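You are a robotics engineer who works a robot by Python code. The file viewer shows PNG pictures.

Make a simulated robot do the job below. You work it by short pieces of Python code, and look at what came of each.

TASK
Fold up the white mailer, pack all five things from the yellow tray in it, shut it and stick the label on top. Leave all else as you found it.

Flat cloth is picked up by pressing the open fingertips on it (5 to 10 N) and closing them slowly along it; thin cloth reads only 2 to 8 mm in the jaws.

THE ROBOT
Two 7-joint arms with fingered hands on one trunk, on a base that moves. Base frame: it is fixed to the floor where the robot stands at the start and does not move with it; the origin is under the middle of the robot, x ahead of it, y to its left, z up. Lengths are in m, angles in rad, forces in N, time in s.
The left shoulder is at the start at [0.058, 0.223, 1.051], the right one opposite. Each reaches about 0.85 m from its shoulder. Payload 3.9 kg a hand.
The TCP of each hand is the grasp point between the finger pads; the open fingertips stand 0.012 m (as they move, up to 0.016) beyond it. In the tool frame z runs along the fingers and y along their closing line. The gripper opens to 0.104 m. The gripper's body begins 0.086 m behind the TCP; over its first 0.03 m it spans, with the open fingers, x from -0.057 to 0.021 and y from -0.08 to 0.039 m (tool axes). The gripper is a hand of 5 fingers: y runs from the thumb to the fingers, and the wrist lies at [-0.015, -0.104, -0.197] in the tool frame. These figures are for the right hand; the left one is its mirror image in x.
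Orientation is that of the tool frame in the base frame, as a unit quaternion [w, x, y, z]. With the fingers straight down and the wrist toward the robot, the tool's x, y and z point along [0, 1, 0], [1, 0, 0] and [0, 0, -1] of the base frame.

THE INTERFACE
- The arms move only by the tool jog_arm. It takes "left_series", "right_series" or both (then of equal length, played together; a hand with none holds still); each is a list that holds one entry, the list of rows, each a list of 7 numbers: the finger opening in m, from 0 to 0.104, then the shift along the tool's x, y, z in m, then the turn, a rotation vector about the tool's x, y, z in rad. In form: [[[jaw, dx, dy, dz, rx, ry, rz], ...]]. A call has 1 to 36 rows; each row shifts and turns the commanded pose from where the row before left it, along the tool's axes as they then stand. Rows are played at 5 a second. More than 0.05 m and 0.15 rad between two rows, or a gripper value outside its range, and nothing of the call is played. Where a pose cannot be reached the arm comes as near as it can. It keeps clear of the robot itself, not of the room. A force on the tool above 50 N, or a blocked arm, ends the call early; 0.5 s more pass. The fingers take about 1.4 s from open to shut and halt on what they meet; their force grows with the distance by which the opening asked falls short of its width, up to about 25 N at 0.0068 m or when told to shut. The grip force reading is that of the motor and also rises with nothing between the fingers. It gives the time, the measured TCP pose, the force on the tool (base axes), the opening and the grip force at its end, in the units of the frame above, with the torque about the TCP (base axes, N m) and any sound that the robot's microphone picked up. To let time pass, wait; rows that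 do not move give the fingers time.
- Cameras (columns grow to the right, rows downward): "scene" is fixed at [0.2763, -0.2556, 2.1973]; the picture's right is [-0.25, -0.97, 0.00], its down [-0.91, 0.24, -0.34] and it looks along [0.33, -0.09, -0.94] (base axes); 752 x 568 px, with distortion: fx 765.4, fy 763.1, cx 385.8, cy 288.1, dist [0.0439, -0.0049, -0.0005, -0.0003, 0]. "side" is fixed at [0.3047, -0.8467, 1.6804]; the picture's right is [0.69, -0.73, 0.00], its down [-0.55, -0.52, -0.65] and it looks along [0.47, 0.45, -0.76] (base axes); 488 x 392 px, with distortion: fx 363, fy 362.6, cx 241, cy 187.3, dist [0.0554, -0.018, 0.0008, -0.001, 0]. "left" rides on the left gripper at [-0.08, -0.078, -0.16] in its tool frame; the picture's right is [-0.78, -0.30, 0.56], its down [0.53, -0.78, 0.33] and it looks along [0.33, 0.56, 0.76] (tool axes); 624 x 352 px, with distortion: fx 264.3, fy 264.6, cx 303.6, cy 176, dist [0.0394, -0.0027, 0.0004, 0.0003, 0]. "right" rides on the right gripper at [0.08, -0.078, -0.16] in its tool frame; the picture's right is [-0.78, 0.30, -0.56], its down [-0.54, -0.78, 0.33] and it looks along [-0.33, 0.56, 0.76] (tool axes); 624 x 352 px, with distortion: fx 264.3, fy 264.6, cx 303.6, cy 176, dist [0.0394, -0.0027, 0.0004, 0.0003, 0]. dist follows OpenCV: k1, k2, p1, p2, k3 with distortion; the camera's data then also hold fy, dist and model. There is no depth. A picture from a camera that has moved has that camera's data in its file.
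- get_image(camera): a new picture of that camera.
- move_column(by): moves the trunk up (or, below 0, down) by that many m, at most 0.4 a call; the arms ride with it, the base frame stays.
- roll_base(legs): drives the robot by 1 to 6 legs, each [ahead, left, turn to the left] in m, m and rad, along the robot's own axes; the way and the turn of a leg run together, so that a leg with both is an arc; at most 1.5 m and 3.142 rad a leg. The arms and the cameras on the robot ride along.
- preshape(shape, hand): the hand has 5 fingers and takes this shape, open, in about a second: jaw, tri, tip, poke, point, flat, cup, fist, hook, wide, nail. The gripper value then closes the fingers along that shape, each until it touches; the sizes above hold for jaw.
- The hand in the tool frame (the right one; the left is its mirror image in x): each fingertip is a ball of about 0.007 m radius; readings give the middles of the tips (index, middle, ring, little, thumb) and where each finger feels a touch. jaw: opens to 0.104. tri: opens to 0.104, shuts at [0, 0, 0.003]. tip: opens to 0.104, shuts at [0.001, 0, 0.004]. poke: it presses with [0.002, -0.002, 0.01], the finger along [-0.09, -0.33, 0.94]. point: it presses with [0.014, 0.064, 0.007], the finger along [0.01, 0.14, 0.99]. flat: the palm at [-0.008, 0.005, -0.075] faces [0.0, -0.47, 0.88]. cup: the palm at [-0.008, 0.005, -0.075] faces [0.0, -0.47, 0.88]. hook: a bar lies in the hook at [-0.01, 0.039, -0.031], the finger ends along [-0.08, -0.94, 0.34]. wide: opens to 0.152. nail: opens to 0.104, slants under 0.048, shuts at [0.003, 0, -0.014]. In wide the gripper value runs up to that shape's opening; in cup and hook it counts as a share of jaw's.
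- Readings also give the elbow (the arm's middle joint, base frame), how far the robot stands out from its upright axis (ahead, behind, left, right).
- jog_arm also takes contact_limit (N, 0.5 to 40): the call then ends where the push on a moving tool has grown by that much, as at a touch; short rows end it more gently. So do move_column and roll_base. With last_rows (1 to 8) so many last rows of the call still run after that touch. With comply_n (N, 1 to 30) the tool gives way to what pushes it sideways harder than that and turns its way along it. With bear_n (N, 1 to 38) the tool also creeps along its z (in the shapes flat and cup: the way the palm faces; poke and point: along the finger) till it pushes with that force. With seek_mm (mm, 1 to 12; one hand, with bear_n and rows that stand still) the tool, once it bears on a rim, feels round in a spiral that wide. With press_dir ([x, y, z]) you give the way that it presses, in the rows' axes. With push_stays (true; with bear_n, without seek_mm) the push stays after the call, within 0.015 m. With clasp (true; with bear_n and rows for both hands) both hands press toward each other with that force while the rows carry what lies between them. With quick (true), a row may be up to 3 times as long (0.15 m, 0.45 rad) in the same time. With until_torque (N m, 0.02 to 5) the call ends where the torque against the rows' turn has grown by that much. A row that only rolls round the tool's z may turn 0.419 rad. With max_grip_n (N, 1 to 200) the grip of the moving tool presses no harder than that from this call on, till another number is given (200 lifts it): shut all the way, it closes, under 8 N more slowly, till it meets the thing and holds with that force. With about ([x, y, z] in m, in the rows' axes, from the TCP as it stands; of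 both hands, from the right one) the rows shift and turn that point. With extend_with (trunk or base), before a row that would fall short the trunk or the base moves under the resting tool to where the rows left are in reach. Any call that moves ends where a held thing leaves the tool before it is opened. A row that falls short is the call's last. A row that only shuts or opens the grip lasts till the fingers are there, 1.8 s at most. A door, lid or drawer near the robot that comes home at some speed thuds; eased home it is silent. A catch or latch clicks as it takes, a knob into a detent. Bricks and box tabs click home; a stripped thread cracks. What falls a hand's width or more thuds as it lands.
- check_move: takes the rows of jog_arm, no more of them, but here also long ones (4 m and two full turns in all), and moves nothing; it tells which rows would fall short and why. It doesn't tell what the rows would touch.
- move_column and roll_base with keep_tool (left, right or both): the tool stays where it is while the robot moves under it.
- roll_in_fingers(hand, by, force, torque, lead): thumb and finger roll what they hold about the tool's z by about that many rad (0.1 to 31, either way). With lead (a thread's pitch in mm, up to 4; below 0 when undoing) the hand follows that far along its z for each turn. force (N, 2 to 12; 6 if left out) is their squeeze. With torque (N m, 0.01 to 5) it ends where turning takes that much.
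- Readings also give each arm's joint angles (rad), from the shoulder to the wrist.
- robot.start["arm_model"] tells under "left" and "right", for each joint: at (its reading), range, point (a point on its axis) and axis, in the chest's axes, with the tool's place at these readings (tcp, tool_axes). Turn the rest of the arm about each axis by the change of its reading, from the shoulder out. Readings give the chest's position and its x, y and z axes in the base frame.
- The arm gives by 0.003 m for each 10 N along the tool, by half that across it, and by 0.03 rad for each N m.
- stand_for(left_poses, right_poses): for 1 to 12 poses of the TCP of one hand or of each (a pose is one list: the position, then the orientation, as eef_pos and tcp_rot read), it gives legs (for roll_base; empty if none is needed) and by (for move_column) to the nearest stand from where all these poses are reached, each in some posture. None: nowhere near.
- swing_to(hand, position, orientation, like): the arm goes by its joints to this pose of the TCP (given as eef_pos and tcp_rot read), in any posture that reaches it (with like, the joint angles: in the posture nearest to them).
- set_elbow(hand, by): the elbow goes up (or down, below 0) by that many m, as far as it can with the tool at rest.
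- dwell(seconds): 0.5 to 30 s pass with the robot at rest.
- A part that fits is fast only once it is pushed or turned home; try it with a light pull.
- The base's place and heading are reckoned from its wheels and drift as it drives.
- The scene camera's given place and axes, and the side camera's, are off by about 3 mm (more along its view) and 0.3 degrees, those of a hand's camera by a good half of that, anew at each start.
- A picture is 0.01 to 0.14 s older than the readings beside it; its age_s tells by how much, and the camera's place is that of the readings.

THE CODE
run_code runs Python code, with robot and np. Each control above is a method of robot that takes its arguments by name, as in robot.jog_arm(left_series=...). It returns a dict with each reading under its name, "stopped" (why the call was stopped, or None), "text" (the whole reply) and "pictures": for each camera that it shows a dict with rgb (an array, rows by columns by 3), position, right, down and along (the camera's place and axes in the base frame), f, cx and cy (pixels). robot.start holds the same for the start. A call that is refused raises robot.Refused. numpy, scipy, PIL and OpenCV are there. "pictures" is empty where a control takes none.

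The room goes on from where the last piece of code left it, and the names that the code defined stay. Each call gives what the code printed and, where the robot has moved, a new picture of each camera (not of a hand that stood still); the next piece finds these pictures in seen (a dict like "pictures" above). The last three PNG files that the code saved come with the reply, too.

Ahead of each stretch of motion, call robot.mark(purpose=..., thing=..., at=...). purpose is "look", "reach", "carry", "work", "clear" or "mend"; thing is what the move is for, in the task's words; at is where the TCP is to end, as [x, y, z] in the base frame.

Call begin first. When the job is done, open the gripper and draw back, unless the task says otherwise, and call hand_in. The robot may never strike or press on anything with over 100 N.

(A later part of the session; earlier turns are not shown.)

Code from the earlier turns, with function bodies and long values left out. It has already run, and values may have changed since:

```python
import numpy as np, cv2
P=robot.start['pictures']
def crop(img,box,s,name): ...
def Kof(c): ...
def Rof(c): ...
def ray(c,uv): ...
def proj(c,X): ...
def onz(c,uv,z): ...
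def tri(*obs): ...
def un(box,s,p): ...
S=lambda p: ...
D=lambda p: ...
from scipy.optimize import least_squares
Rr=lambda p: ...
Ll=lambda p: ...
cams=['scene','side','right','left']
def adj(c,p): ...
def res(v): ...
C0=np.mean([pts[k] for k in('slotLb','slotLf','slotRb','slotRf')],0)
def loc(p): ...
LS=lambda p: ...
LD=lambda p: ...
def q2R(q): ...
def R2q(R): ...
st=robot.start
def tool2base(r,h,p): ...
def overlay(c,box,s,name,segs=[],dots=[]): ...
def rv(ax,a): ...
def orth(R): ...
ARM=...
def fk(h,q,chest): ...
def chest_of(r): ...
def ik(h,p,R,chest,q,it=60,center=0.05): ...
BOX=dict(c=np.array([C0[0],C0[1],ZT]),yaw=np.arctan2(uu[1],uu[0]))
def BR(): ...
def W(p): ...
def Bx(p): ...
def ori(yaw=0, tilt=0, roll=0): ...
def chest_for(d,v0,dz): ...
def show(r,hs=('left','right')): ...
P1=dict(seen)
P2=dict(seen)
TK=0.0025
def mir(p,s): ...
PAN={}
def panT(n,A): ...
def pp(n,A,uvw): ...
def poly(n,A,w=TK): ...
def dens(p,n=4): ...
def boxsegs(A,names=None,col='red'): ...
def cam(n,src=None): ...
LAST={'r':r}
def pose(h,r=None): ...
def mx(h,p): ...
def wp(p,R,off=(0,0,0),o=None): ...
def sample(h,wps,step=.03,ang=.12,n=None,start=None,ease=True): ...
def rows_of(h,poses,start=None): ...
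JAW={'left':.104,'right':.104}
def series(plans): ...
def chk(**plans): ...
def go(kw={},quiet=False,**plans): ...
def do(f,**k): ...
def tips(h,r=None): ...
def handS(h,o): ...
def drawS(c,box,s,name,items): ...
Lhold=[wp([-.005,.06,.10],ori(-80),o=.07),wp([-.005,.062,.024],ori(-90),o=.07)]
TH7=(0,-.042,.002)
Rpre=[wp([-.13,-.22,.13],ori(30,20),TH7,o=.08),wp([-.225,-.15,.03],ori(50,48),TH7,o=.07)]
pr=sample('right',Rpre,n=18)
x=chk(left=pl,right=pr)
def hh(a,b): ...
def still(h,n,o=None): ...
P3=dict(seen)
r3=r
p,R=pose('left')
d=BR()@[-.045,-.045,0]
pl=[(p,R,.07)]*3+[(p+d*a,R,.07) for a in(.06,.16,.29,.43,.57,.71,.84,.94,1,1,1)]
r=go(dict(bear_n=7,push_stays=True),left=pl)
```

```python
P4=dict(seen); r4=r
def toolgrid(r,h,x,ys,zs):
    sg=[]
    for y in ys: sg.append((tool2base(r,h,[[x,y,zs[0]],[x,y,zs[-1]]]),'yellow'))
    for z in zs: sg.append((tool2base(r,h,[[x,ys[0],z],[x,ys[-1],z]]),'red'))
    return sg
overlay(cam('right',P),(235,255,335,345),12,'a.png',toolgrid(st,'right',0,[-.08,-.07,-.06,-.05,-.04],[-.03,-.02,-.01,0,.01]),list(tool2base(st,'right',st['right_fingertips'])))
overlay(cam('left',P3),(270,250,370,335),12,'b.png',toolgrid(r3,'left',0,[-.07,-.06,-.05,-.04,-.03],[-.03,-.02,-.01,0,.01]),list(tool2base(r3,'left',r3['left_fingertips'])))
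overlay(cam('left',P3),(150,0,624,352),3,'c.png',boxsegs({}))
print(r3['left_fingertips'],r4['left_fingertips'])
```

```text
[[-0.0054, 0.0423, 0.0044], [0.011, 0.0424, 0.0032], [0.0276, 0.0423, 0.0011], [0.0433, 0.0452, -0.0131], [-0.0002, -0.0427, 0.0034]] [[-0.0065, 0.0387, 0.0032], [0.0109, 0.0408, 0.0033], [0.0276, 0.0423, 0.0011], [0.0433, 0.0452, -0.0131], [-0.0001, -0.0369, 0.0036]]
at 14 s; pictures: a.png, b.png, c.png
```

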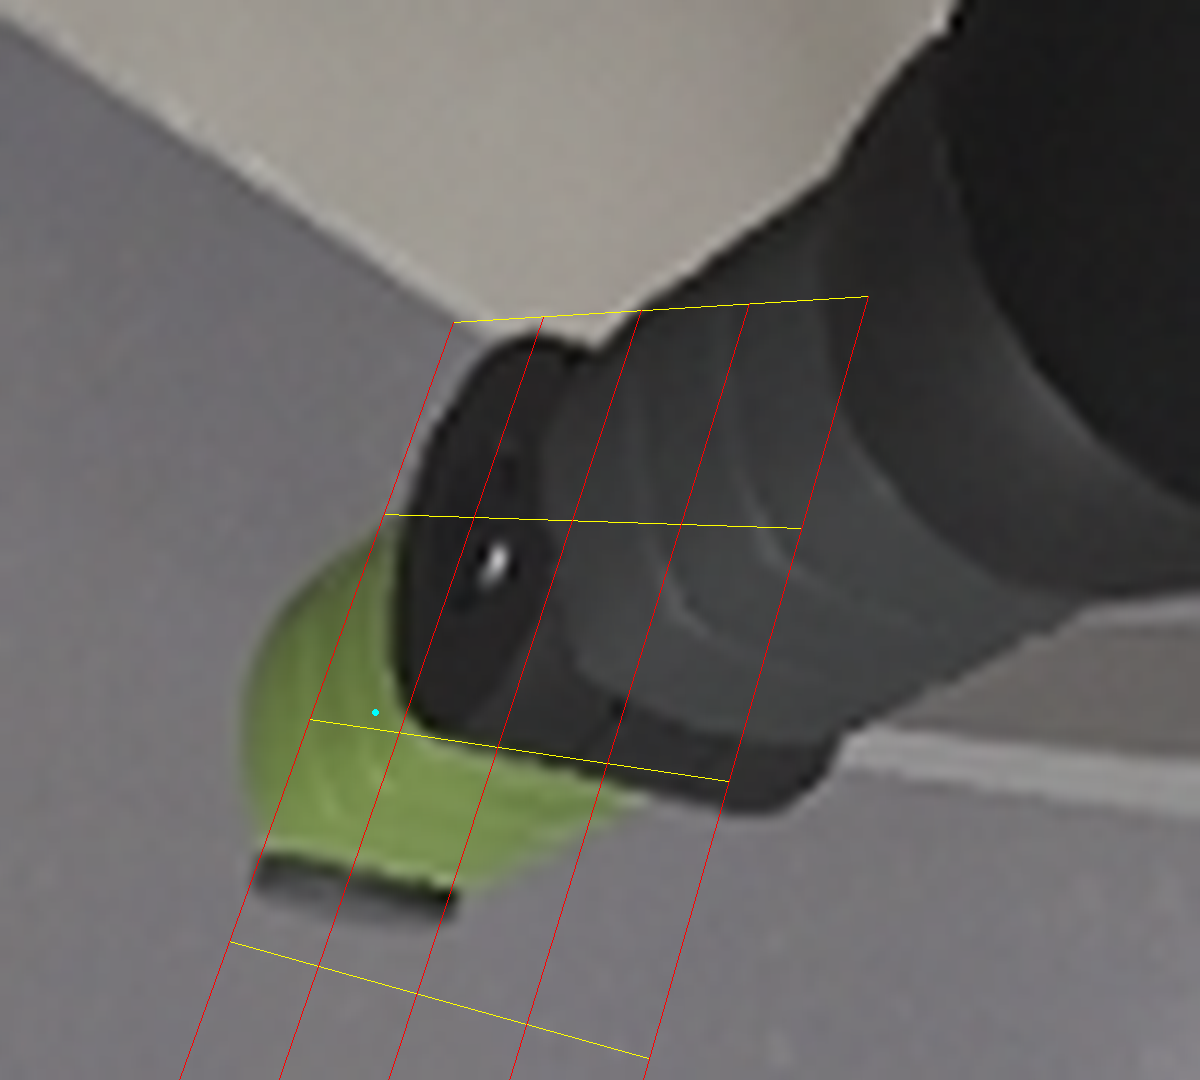

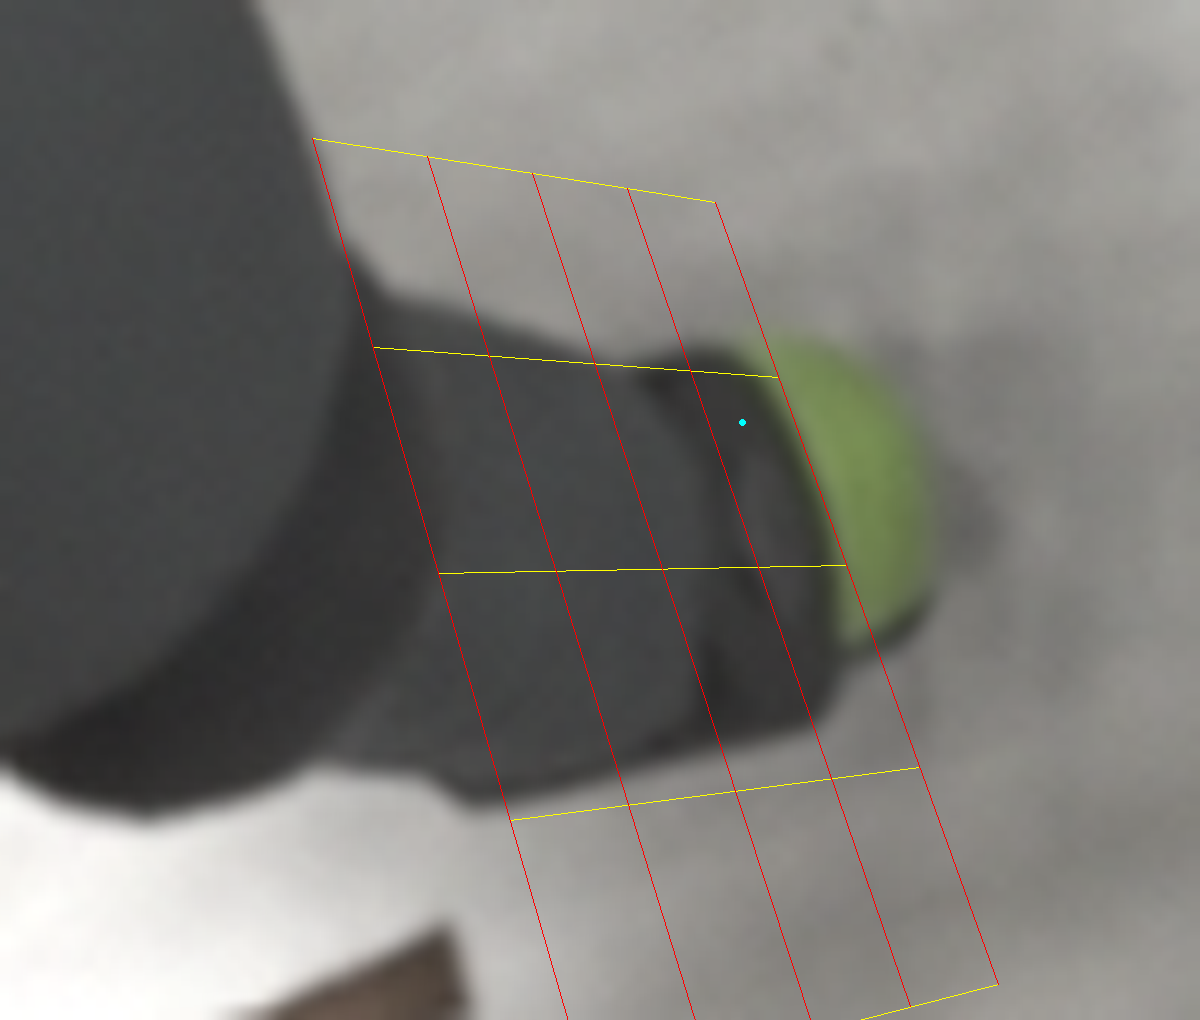

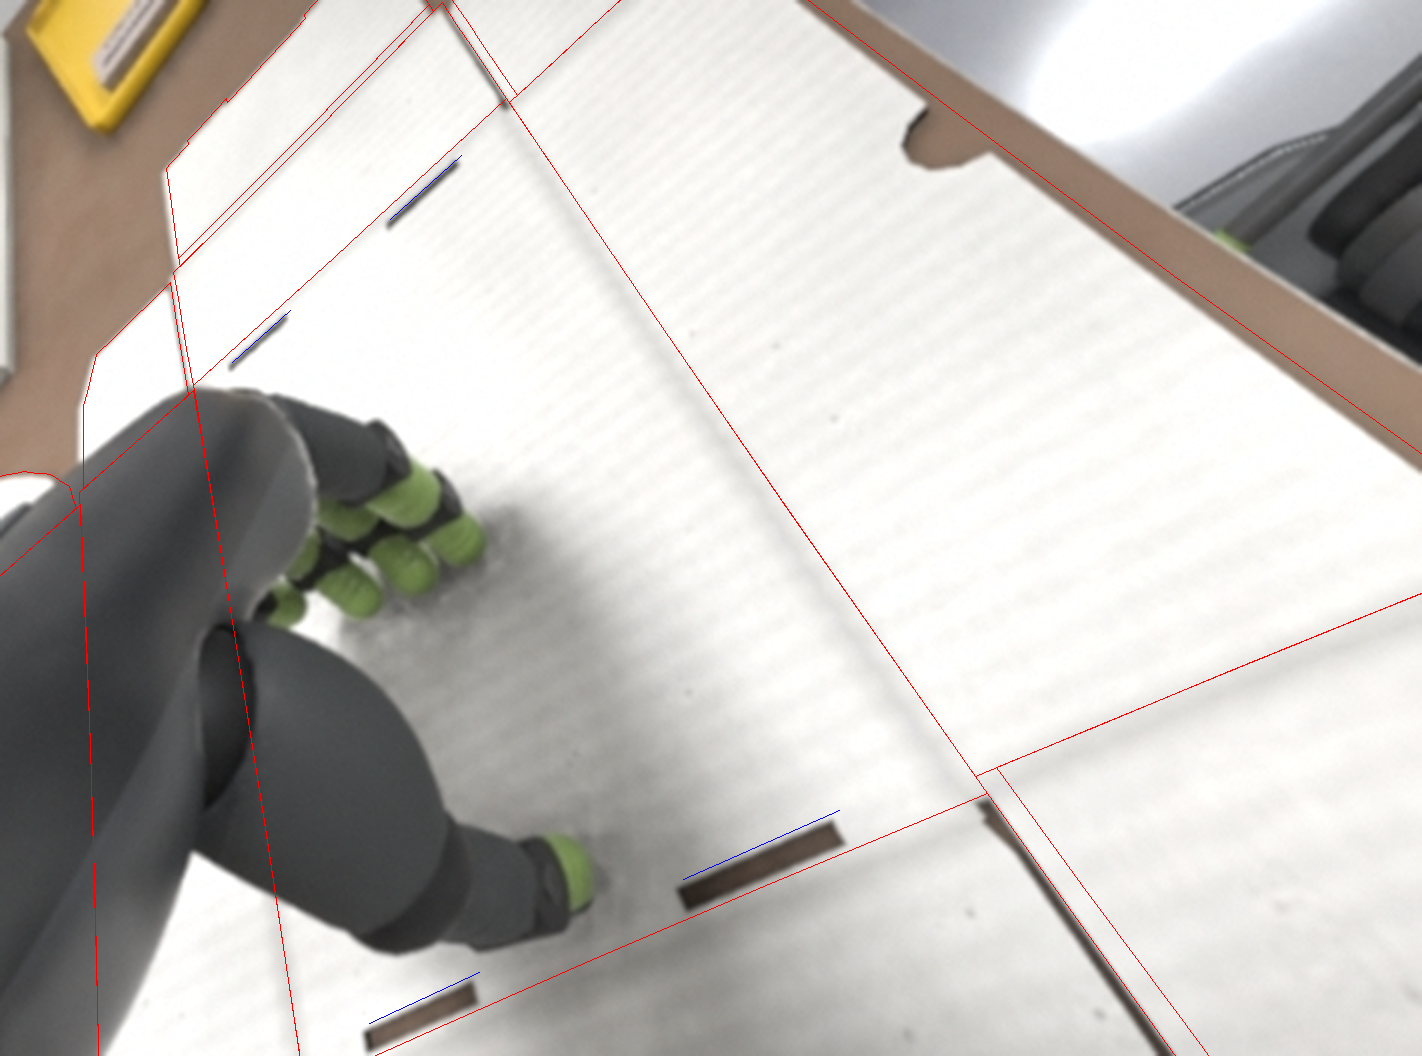

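```python
from scipy.ndimage import map_coordinates, gaussian_filter
FREE=[('front',[1]),('tuck',[0,3,6])]
for n in'LR': FREE+=[('earF'+n,[1,2,3]),('earB'+n,[1,2,3]),('in'+n,[0,5,10]),('dust'+n,[2,3,4,5])]
def edge_samples(free=FREE,ds=.008):
    out=[]
    for n,idx in free:
        o=np.array(PAN[n][3]);cen=o.mean(0)
        for i in idx:
            a,b=o[i],o[(i+1)%len(o)];L=np.linalg.norm(b-a);t=(b-a)/L;nn=np.array([t[1],-t[0]])
            if nn@((a+b)/2-cen)<0:nn=-nn
            for s in np.arange(.004,L-.003,ds):
                q=a+t*s
                if n=='front' and abs(q[1])<.015: continue
                out.append((n,q,t,nn))
    return out
def find_edges(c,ES,A,rng=5,thr=35):
    g=c['rgb'][...,2].astype(float);H,Wd=g.shape;out=[]
    for n,q,t,nn in ES:
        X=W(pp(n,A,[[*q,TK],[*(q+t*.002),TK],[*(q+nn*.002),TK]]))
        if ((X-c['position'])@c['along']).min()<.05: continue
        Y=(X[0]-c['position'])@Rof(c).T
        if abs(Y[0]/Y[2])>1.3 or abs(Y[1]/Y[2])>.8: continue
        uv=proj(c,X);tt=uv[1]-uv[0];tt/=np.linalg.norm(tt);m=np.array([tt[1],-tt[0]])
        if m@(uv[2]-uv[0])<0:m=-m
        if not(8<uv[0,0]<Wd-8 and 8<uv[0,1]<H-8): continue
        s=np.arange(-rng-2,rng+2.01,.25);pr=0
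        for k in(-1,0,1):
            xy=uv[0]+s[:,None]*m+k*tt;pr=pr+map_coordinates(g,[xy[:,1],xy[:,0]],order=1,mode='nearest')/3
        dg=pr[:-8]-pr[8:];i=dg.argmax()
        if dg[i]<thr or i<2 or i>len(dg)-3 or pr[max(i-4,0)]<150: continue
        xy=uv[0]+(s[i+4]+4)*m;col=c['rgb'][int(np.clip(xy[1],0,H-1)),int(np.clip(xy[0],0,Wd-1))].astype(float)
        if col[0]-col[2]<15: continue
        w=np.clip(dg-.6*dg[i],0,None)*(abs(np.arange(len(dg))-i)<8);so=(w*s[4:-4]).sum()/w.sum()
        out.append((n,q,nn,m,uv[0]+so*m))
    return out
ES=edge_samples()
views=[(P1,'scene',0),(P1,'side',0),(P,'right',0),(P,'left',0),(P1,'right',0),(P1,'left',0),(P2,'right',1),(P2,'left',1),(P3,'left',1),(P4,'left',1)]
EO=[find_edges(cam(n,s),ES,{}) for s,n,_ in views];print([len(e) for e in EO])
ZTOP=.8829
def hadj(c,p):
    R=Rof(c).T;return adj(c,np.r_[R@p[:3],R@p[3:]])
def res2(v):
    r=[];cp={n:v[6*i:6*i+6] for i,n in enumerate(cams)};pre=v[24:27];post=v[27:30];sc_=v[30];bl=dict(zip(cams,v[31:35]))
    for i,n in enumerate(cams):
        s=1 if i<2 else .55;r+=list(cp[n][:3]/(.003*s))+list(cp[n][3:]/(.003*s))
    r+=list((pre-post)/[.003,.003,.005])+[b/.3 for b in v[31:35]]
    for (s,n,k),E in zip(views,EO):
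        c=adj(s[n],cp[n]) if n in('scene','side') else hadj(s[n],cp[n]);b=post if k else pre
        q=np.array([e[1] for e in E])*sc_;X=np.c_[q@rv([0,0,1],b[2])[:2,:2].T+b[:2],np.full(len(q),ZTOP)]
        d=((proj(c,X)-np.array([e[4] for e in E]))*np.array([e[3] for e in E])).sum(1)+bl[n]
        r+=list(d/.6)
    return np.array(r)
b0=[*C0,BOX['yaw']]
sol=least_squares(res2,np.r_[np.zeros(24),b0,b0,1,np.zeros(4)],loss='soft_l1',x_scale='jac')
v=sol.x;print(sol.cost,len(sol.fun));print(v[:24].reshape(4,6),v[24:27],v[27:30],v[30:])
```

```text
[212, 217, 102, 88, 152, 106, 81, 123, 61, 72]
140.3068612934227 1245
[[ 0.0004 -0.0013 -0.0019 -0.0039  0.0006 -0.0027]
 [-0.0002 -0.0007  0.0004 -0.001   0.0029  0.0004]
 [-0.001  -0.0024 -0.0004 -0.0038  0.0018 -0.0025]
 [-0.0012 -0.0032  0.0035 -0.0039  0.0001 -0.0035]] [ 0.713  -0.2041 -0.1263] [ 0.7126 -0.2069 -0.1222] [ 1.0008  0.1197  0.0631 -0.0283  0.2144]
at 14 s; pictures: none, as the robot has not moved
```

```python
TK=.002
CAL={n:v[6*i:6*i+6].copy() for i,n in enumerate(cams)};HC={'right':CAL['right'],'left':CAL['left']}
pre,post=v[24:27].copy(),v[27:30].copy()
BOX=dict(c=np.array([post[0],post[1],ZTOP-TK]),yaw=post[2]);BOX0=dict(BOX)
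def cam(n,src=None):
    c=(src or seen)[n]
    if n in('scene','side'):
        c=adj(c,CAL[n]);R=rv([0,0,1],post[2]-pre[2])
        c['position']=R@(c['position']-[pre[0],pre[1],0])+[post[0],post[1],0]
        for a in('right','down','along'):c[a]=R@c[a]
        return c
    return hadj(c,HC[n])
overlay(cam('left',P3),(150,0,624,352),3,'c.png',boxsegs({}))
c=cam('left',P3)
for p in((852,0),(1180,210),(1420,372),(800,0),(1420,472)): print(Bx(onz(c,un((150,0),3,p),ZTOP-TK)))
c=cam('scene',P1)
for p in((260,1277),(1438,1100)): print(Bx(onz(c,S(p),ZTOP-TK)))
print(Bx(onz(cam('right',P2),un((0,0),4,(0,1057)),ZTOP-TK)))
NAIL=np.array([0,-.047,.0115])
for yaw,tilt in((0,30),(10,30)):
    w_=wp([-.165,-.06,.02],ori(yaw,tilt),NAIL)
    for s0 in ([0,.4,-.7,2.3,-.3,-1.2,.5],[.3,.9,-.7,2.3,.5,-1.2,.5]):
        for cen in (0,.05):
            x=ik('right',*w_[:2],chest_of(LAST['r']),s0,center=cen);print(np.round(x[0],2),np.round(x[1:4],3),Bx(x[4][3]))
```

```text
[-0.1684 -0.0569  0.    ]
[-0.1715  0.0462  0.    ]
[-0.1712  0.0921  0.    ]
[-0.1614 -0.0702  0.    ]
[-0.1607  0.1051  0.    ]
[-0.1747  0.2065  0.    ]
[-0.166  -0.3024  0.    ]
[-0.1677 -0.1451  0.    ]
[ 0.04  0.01 -0.87  2.32 -0.78 -1.4   0.6 ] [0.    0.    0.194] [-0.4716 -0.2539 -0.0191]
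[ 0.05  0.02 -0.88  2.32 -0.77 -1.42  0.62] [0.    0.    0.194] [-0.4661 -0.2587 -0.0189]
[ 0.31  0.2  -1.08  2.32 -0.67 -1.64  0.87] [0.    0.    0.194] [-0.3879 -0.3144 -0.0005]
[ 0.06  0.03 -0.88  2.32 -0.77 -1.42  0.63] [0.    0.    0.194] [-0.4645 -0.26   -0.0189]
[ 0.07  0.11 -0.83  2.37 -0.55 -1.33  0.54] [0.    0.    0.145] [-0.4604 -0.2868 -0.018 ]
[ 0.12  0.14 -0.87  2.37 -0.55 -1.37  0.59] [0.    0.    0.145] [-0.4467 -0.2992 -0.0155]
[ 0.3   0.27 -1.02  2.37 -0.5  -1.48  0.8 ] [0.    0.    0.145] [-0.3929 -0.3404  0.003 ]
[ 0.13  0.15 -0.88  2.37 -0.54 -1.37  0.61] [0.    0.    0.145] [-0.4428 -0.3025 -0.0147]
at 14 s; pictures: c.png
```

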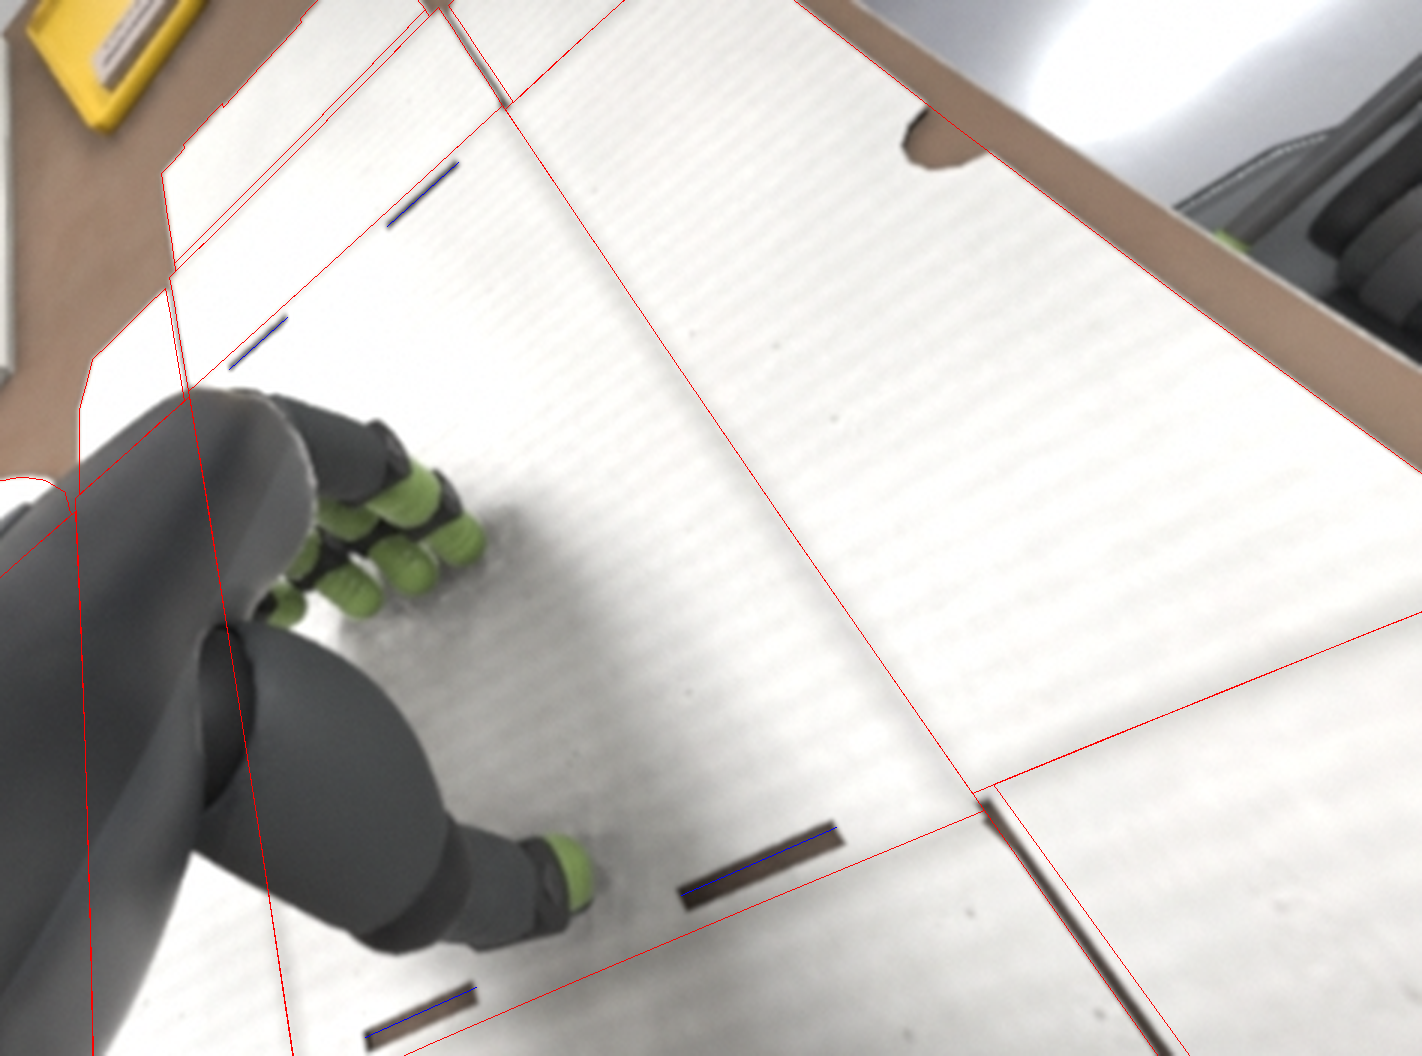

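```python
def family(h,w_,n=40,seed=0):
    rng=np.random.default_rng(seed);lim=ARM[h]['lim'];out=[]
    for k in range(n):
        q=lim[:,0]+(lim[:,1]-lim[:,0])*rng.uniform(.15,.85,7);q[5]=-abs(q[5])
        x=ik(h,*w_[:2],chest_of(LAST['r']),q,it=40,center=0.01)
        if x[1]<1e-3 and x[2]<.01 and x[3]>.03 and x[0][5]<0: out.append(x)
    out.sort(key=lambda x:x[4][3][2])
    last=-9
    for x in out:
        if x[4][3][2]-last>.03: print(np.round(x[0],2),'m %.2f'%x[3],np.round(Bx(x[4][3]),2));last=x[4][3][2]
    return out
for w_ in(wp([-.14,-.06,.01],ori(0,8)),wp([-.14,-.06,.01],ori(15,8)),wp([-.05,-.06,.07],ori(15,8))):
    print('--');o=family('right',w_)
```

```text
--
[ 0.14 -0.09 -0.73  2.24 -0.49 -1.72  0.49] m 0.28 [-0.44 -0.22 -0.01]
[ 0.49  0.21 -1.03  2.24 -0.18 -1.88  0.97] m 0.13 [-0.33 -0.32  0.02]
[ 0.78  0.33 -1.29  2.24  0.07 -1.9   1.32] m 0.11 [-0.27 -0.36  0.08]
[ 1.17  0.37 -1.63  2.24  0.34 -1.82  1.71] m 0.19 [-0.21 -0.37  0.18]
[ 1.29  0.36 -1.74  2.24  0.41 -1.77  1.83] m 0.23 [-0.19 -0.37  0.21]
--
[ 0.09 -0.08 -0.61  2.28 -0.26 -1.62  0.21] m 0.23 [-0.45 -0.23 -0.02]
[ 0.46  0.29 -0.94  2.28  0.   -1.7   0.77] m 0.23 [-0.34 -0.35  0.02]
[ 0.67  0.41 -1.14  2.28  0.12 -1.68  1.01] m 0.23 [-0.3  -0.38  0.07]
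[ 0.84  0.46 -1.3   2.28  0.2  -1.65  1.18] m 0.23 [-0.27 -0.4   0.1 ]
[ 1.2   0.49 -1.66  2.28  0.34 -1.56  1.52] m 0.23 [-0.22 -0.41  0.19]
[ 1.5   0.43 -1.94  2.28  0.43 -1.44  1.8 ] m 0.23 [-0.19 -0.39  0.27]
--
[ 0.43 -0.18 -0.45  2.07 -0.13 -1.73  0.15] m 0.22 [-0.35 -0.2   0.02]
[ 0.7   0.21 -0.79  2.07  0.22 -1.71  0.66] m 0.30 [-0.28 -0.32  0.06]
[ 0.83  0.32 -0.93  2.07  0.32 -1.66  0.83] m 0.35 [-0.25 -0.36  0.1 ]
[ 1.06  0.44 -1.18  2.07  0.47 -1.56  1.07] m 0.45 [-0.22 -0.39  0.16]
[ 1.28  0.49 -1.42  2.07  0.57 -1.45  1.26] m 0.45 [-0.21 -0.41  0.22]
[ 1.42  0.5  -1.58  2.07  0.63 -1.37  1.38] m 0.45 [-0.2  -0.41  0.26]
[ 1.55  0.49 -1.71  2.07  0.66 -1.3   1.47] m 0.45 [-0.19 -0.41  0.29]
[ 2.    0.32 -2.21  2.07  0.75 -0.98  1.88] m 0.36 [-0.19 -0.36  0.42]
at 14 s; pictures: none, as the robot has not moved
```

```python
w_=wp([-.14,-.06,.06],ori(5,6))
x=ik('right',*w_[:2],chest_of(LAST['r']),[.7,.35,-1.2,2.24,.05,-1.8,1.15],center=0);print(x[:4])
robot.mark(purpose='reach',thing='front wall of the white mailer',at=list(map(float,w_[0])))
r=do('preshape',shape='nail',hand='right');print(r['right_fingertips'],r['right_gripper_width'])
r=do('swing_to',hand='right',position=list(map(float,w_[0])),orientation=R2q(w_[1]),like=list(map(float,x[0])));show(r);print(r['chest position'])
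```

```text
(array([ 0.7838,  0.274 , -1.0951,  2.2974,  0.1765, -1.9886,  1.1185]), np.float64(1.1102230246251565e-16), np.float64(3.349487017586611e-16), np.float64(0.018486489970231945))
[[0.0002, 0.0576, 0.0026], [-0.009, -0.0049, -0.0461], [-0.0245, -0.0066, -0.0517], [-0.0371, -0.0089, -0.0555], [0.0005, -0.0594, 0.0022]] 0.1034
t 19.4 stopped: None
left box [-0.0507  0.0205  0.0136] F [-0.3 -1.2  6.1] w 0.0689 g 0.1 q [ 0.98  0.57 -0.98  1.65  1.48 -1.3  -0.72]
right box [-0.1408 -0.0588  0.0608] F [0.4 0.3 0.4] w 0.0976 g 0.0 q [ 0.95  0.34 -1.24  2.3   0.31 -1.95  1.31]
  | left_still pressing with: 7
  | left_touch: [-, [0.0079, 0.0432, 0.0122], -, -, -]
[0.1885, -0.1853, 1.1891]
at 19 s; pictures: scene, right, left, side
```

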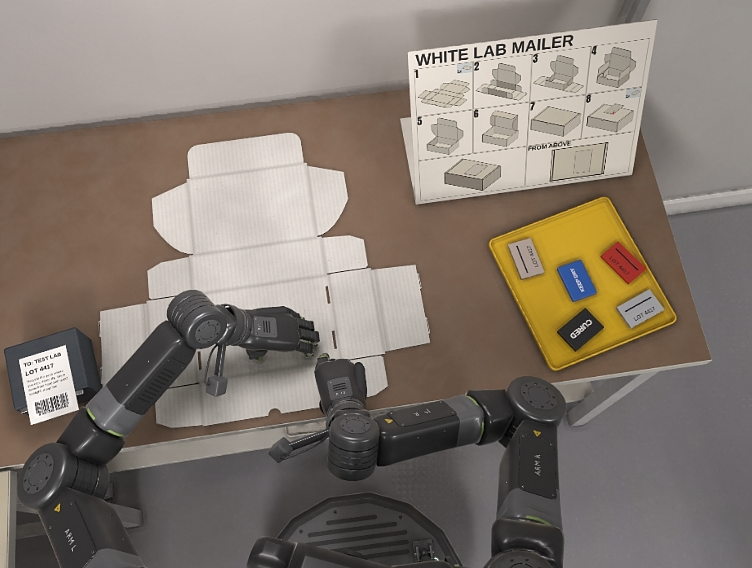

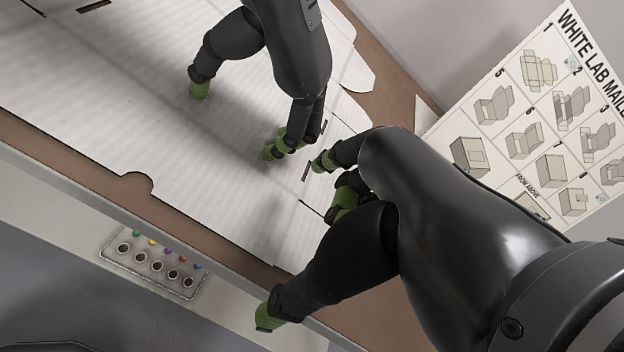

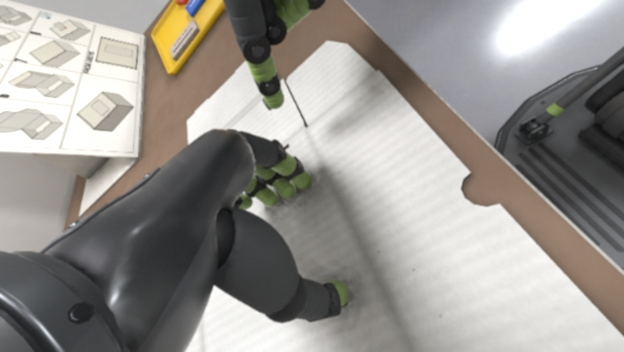

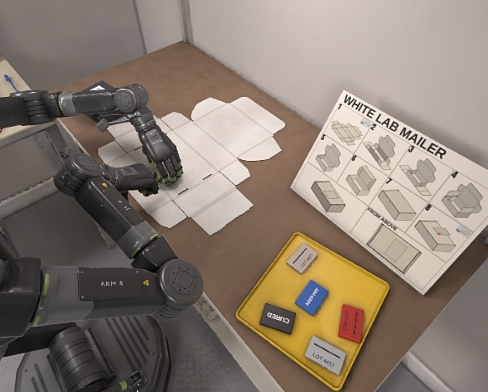

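```python
P5=dict(seen);r5=r
print(r['text'])
a=np.hstack([P4['scene']['rgb'][310:440,0:150],P5['scene']['rgb'][310:440,0:150]]);crop(a,(0,0,300,130),5,'a.png')
crop(P5['scene']['rgb'],(80,120,460,450),4,'b.png')
crop(P5['right']['rgb'],(0,0,400,352),3.5,'c.png')
```

```text
clock: 19.4
left_eef_pos: [0.6648, -0.1804, 0.8945]
left_tcp_rot: [0.004, 0.998, -0.064, 0.003]
left_contact_force: [-0.4, -1.2, 6.1]
left_still pressing with: 7
left_wrist_torque: [-0.29, -0.05, -0.02]
left_gripper_width: 0.0689
left_gripper_force: 0.1
left_shape: jaw
left_fingertips: [[-0.0056, 0.0416, 0.0045], [0.0098, 0.0427, 0.0042], [0.0276, 0.0423, 0.0011], [0.0433, 0.0452, -0.0131], [0.0001, -0.0439, 0.0019]]
left_touch: [-, [0.0079, 0.0432, 0.0122], -, -, -]
left_joint angles: [0.977, 0.574, -0.979, 1.648, 1.482, -1.295, -0.717]
left_elbow: [0.5141, 0.1591, 1.0336]
right_eef_pos: [0.5657, -0.2481, 0.9417]
right_tcp_rot: [0.04, 0.718, 0.694, 0.036]
right_contact_force: [0.4, 0.3, 0.4]
right_wrist_torque: [0.03, -0.02, 0.0]
right_gripper_width: 0.0976
right_gripper_force: 0.0
right_shape: nail
right_fingertips: [[0.0012, 0.0575, 0.0025], [-0.0092, -0.0041, -0.0475], [-0.0248, -0.0077, -0.0546], [-0.0372, -0.0084, -0.0622], [-0.0009, -0.06, 0.0017]]
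right_joint angles: [0.948, 0.339, -1.237, 2.304, 0.311, -1.953, 1.309]
right_elbow: [0.4381, -0.5351, 1.0029]
trunk travel left (down, up): [-0.304, 0.087]
robot x, y, heading: [0.2104, -0.1907, -0.136]
stands out: [0.516, 0.365, 0.467, 0.386]
chest position: [0.1885, -0.1853, 1.1891]
chest axes: [[0.9906, -0.1335, -0.0299], [0.1335, 0.991, -0.0003], [0.0297, -0.0037, 0.9996]]
at 19 s; pictures: a.png, b.png, c.png
```

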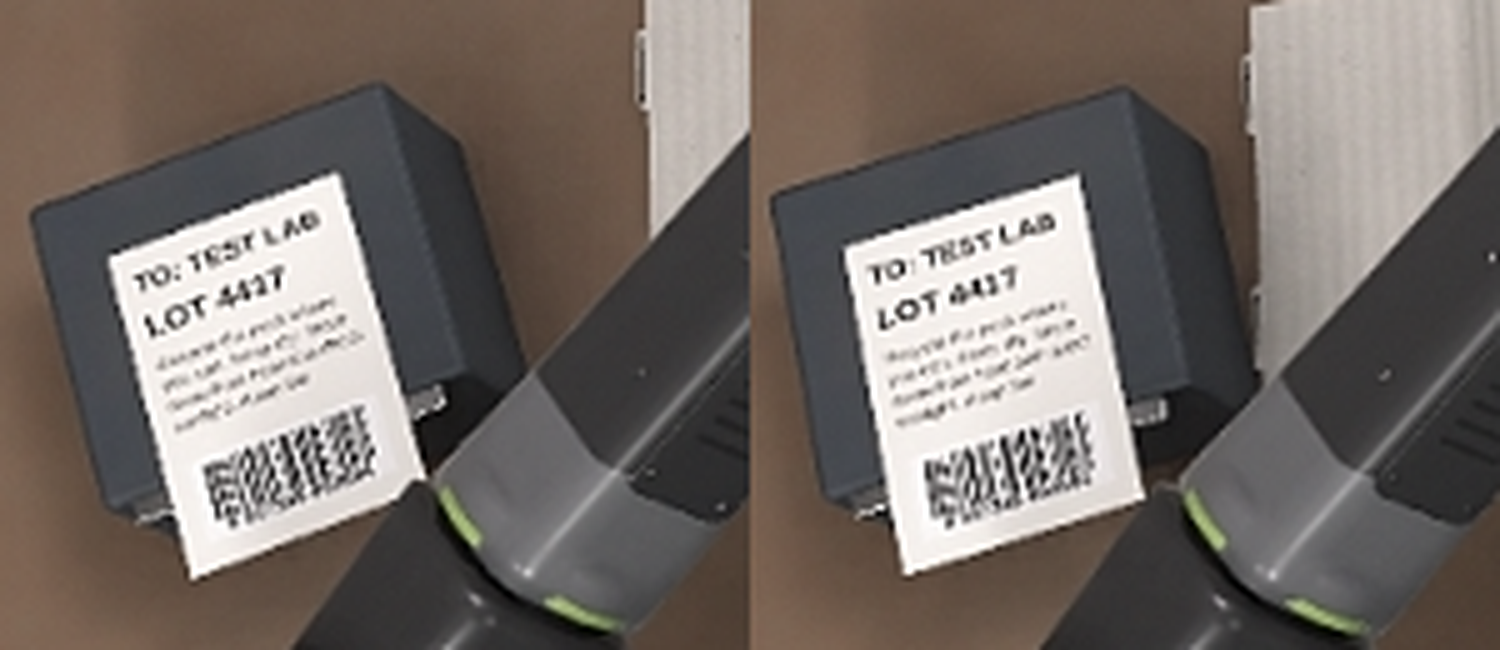

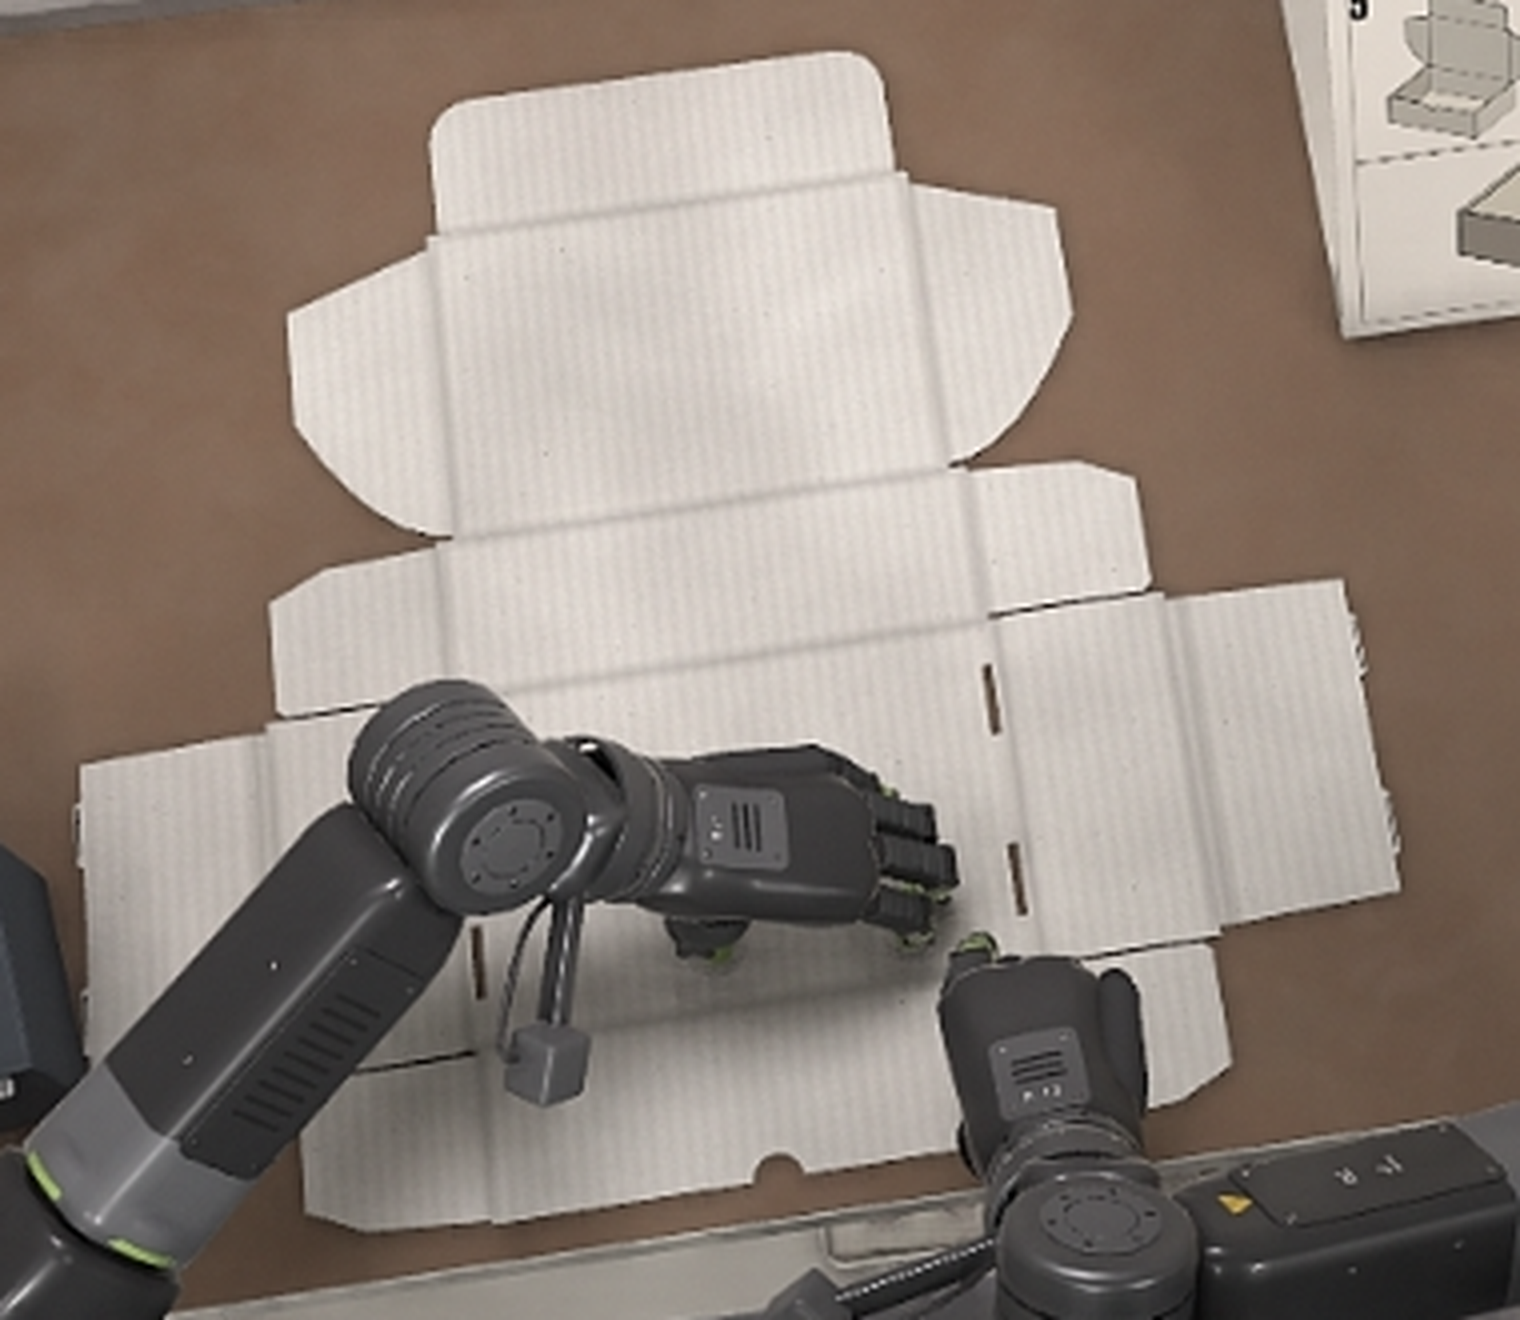

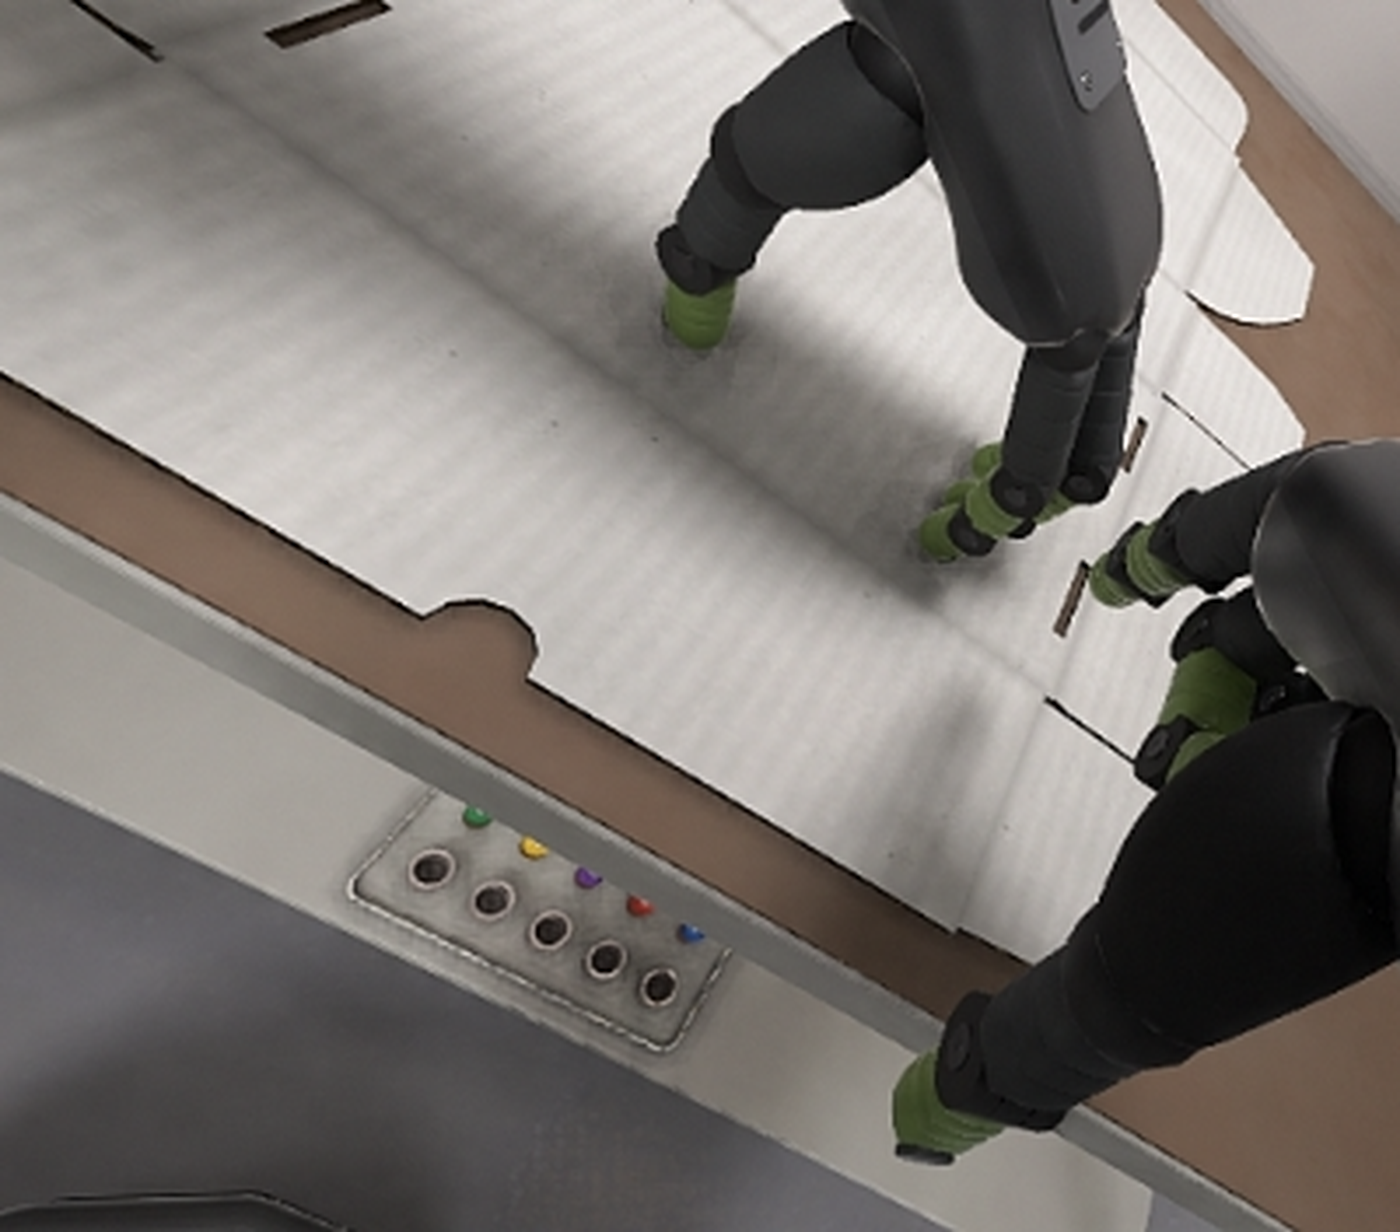

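```python
qa=np.array(r4['right_joint angles']);qb=np.array(r5['right_joint angles'])
for a in np.linspace(0,1,11):
    t,R,ps,_=fk('right',qa+(qb-qa)*a,chest_of(r5));S_=handS('right',.104);X=Bx(t+S_[:,:3]@R.T);i=(X[:,2]-S_[:,3]).argmin()
    print(round(a,1),Bx(t),'lowest',np.round(X[i]-[0,0,S_[i,3]],3))
def fitbox(src,names,A={},free=FREE,init=None,rngs=(10,5,3)):
    ES=edge_samples(free)
    if init is not None:
        c=W([init[0],init[1],0]);BOX['c']=c;BOX['yaw']=BOX['yaw']+init[2]
    for rg in rngs:
        cs=[cam(n,src) for n in names];EO=[find_edges(c,ES,A,rg) for c in cs]
        Q=[np.array([pp(e[0],A,[*e[1],TK]) for e in E]) for E in EO]
        def f(b):
            o=[]
            for c,E,q in zip(cs,EO,Q):
                if len(E)==0: continue
                X=q@rv([0,0,1],b[2]).T+[b[0],b[1],BOX['c'][2]]
                o+=list(((proj(c,X)-np.array([e[4] for e in E]))*np.array([e[3] for e in E])).sum(1))
            return np.array(o)/.6
        s=least_squares(f,[*BOX['c'][:2],BOX['yaw']],loss='cauchy',x_scale=[.001,.001,.005])
        BOX['c']=np.array([s.x[0],s.x[1],BOX['c'][2]]);BOX['yaw']=s.x[2]
    print('fit',s.x,[len(E) for E in EO],'med',np.median(abs(s.fun))*.6,'vs start',(BOX['c']-BOX0['c'])@rv([0,0,1],BOX0['yaw']),np.degrees(BOX['yaw']-BOX0['yaw']))
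fitbox(P5,['scene','side','right','left'],init=(.005,.05,.02))
overlay(cam('right'),(0,0,400,352),3,'a.png',boxsegs({}))
show(r)
```

```text
0.0 [-0.0882 -0.3265  0.2785] lowest [-0.029 -0.338  0.267]
0.1 [-0.1013 -0.3938  0.246 ] lowest [-0.045 -0.414  0.232]
0.2 [-0.1172 -0.4331  0.1983] lowest [-0.064 -0.46   0.182]
0.3 [-0.1294 -0.4427  0.1439] lowest [-0.079 -0.473  0.123]
0.4 [-0.1351 -0.4251  0.0916] lowest [-0.086 -0.456  0.067]
0.5 [-0.1345 -0.385   0.049 ] lowest [-0.085 -0.414  0.022]
0.6 [-0.1297 -0.3288  0.0209] lowest [-0.079 -0.355 -0.006]
0.7 [-0.1245 -0.2628  0.0093] lowest [-0.071 -0.285 -0.016]
0.8 [-0.1224 -0.1927  0.014 ] lowest [-0.066 -0.21  -0.007]
0.9 [-0.1268 -0.1234  0.0324] lowest [-0.068 -0.135  0.018]
1.0 [-0.1404 -0.0587  0.0609] lowest [-0.199 -0.064  0.043]
fit [ 0.724  -0.159  -0.0947] [179, 166, 60, 44] med 0.15439748586012136 vs start [0.0055 0.0489 0.    ] 1.5738516472622823
t 19.4 stopped: None
left box [-0.0569 -0.0269  0.0136] F [-0.3 -1.2  6.1] w 0.0689 g 0.1 q [ 0.98  0.57 -0.98  1.65  1.48 -1.3  -0.72]
right box [-0.1492 -0.1036  0.0608] F [0.4 0.3 0.4] w 0.0976 g 0.0 q [ 0.95  0.34 -1.24  2.3   0.31 -1.95  1.31]
  | left_still pressing with: 7
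  | left_touch: [-, [0.0079, 0.0432, 0.0122], -, -, -]
at 19 s; pictures: a.png
```

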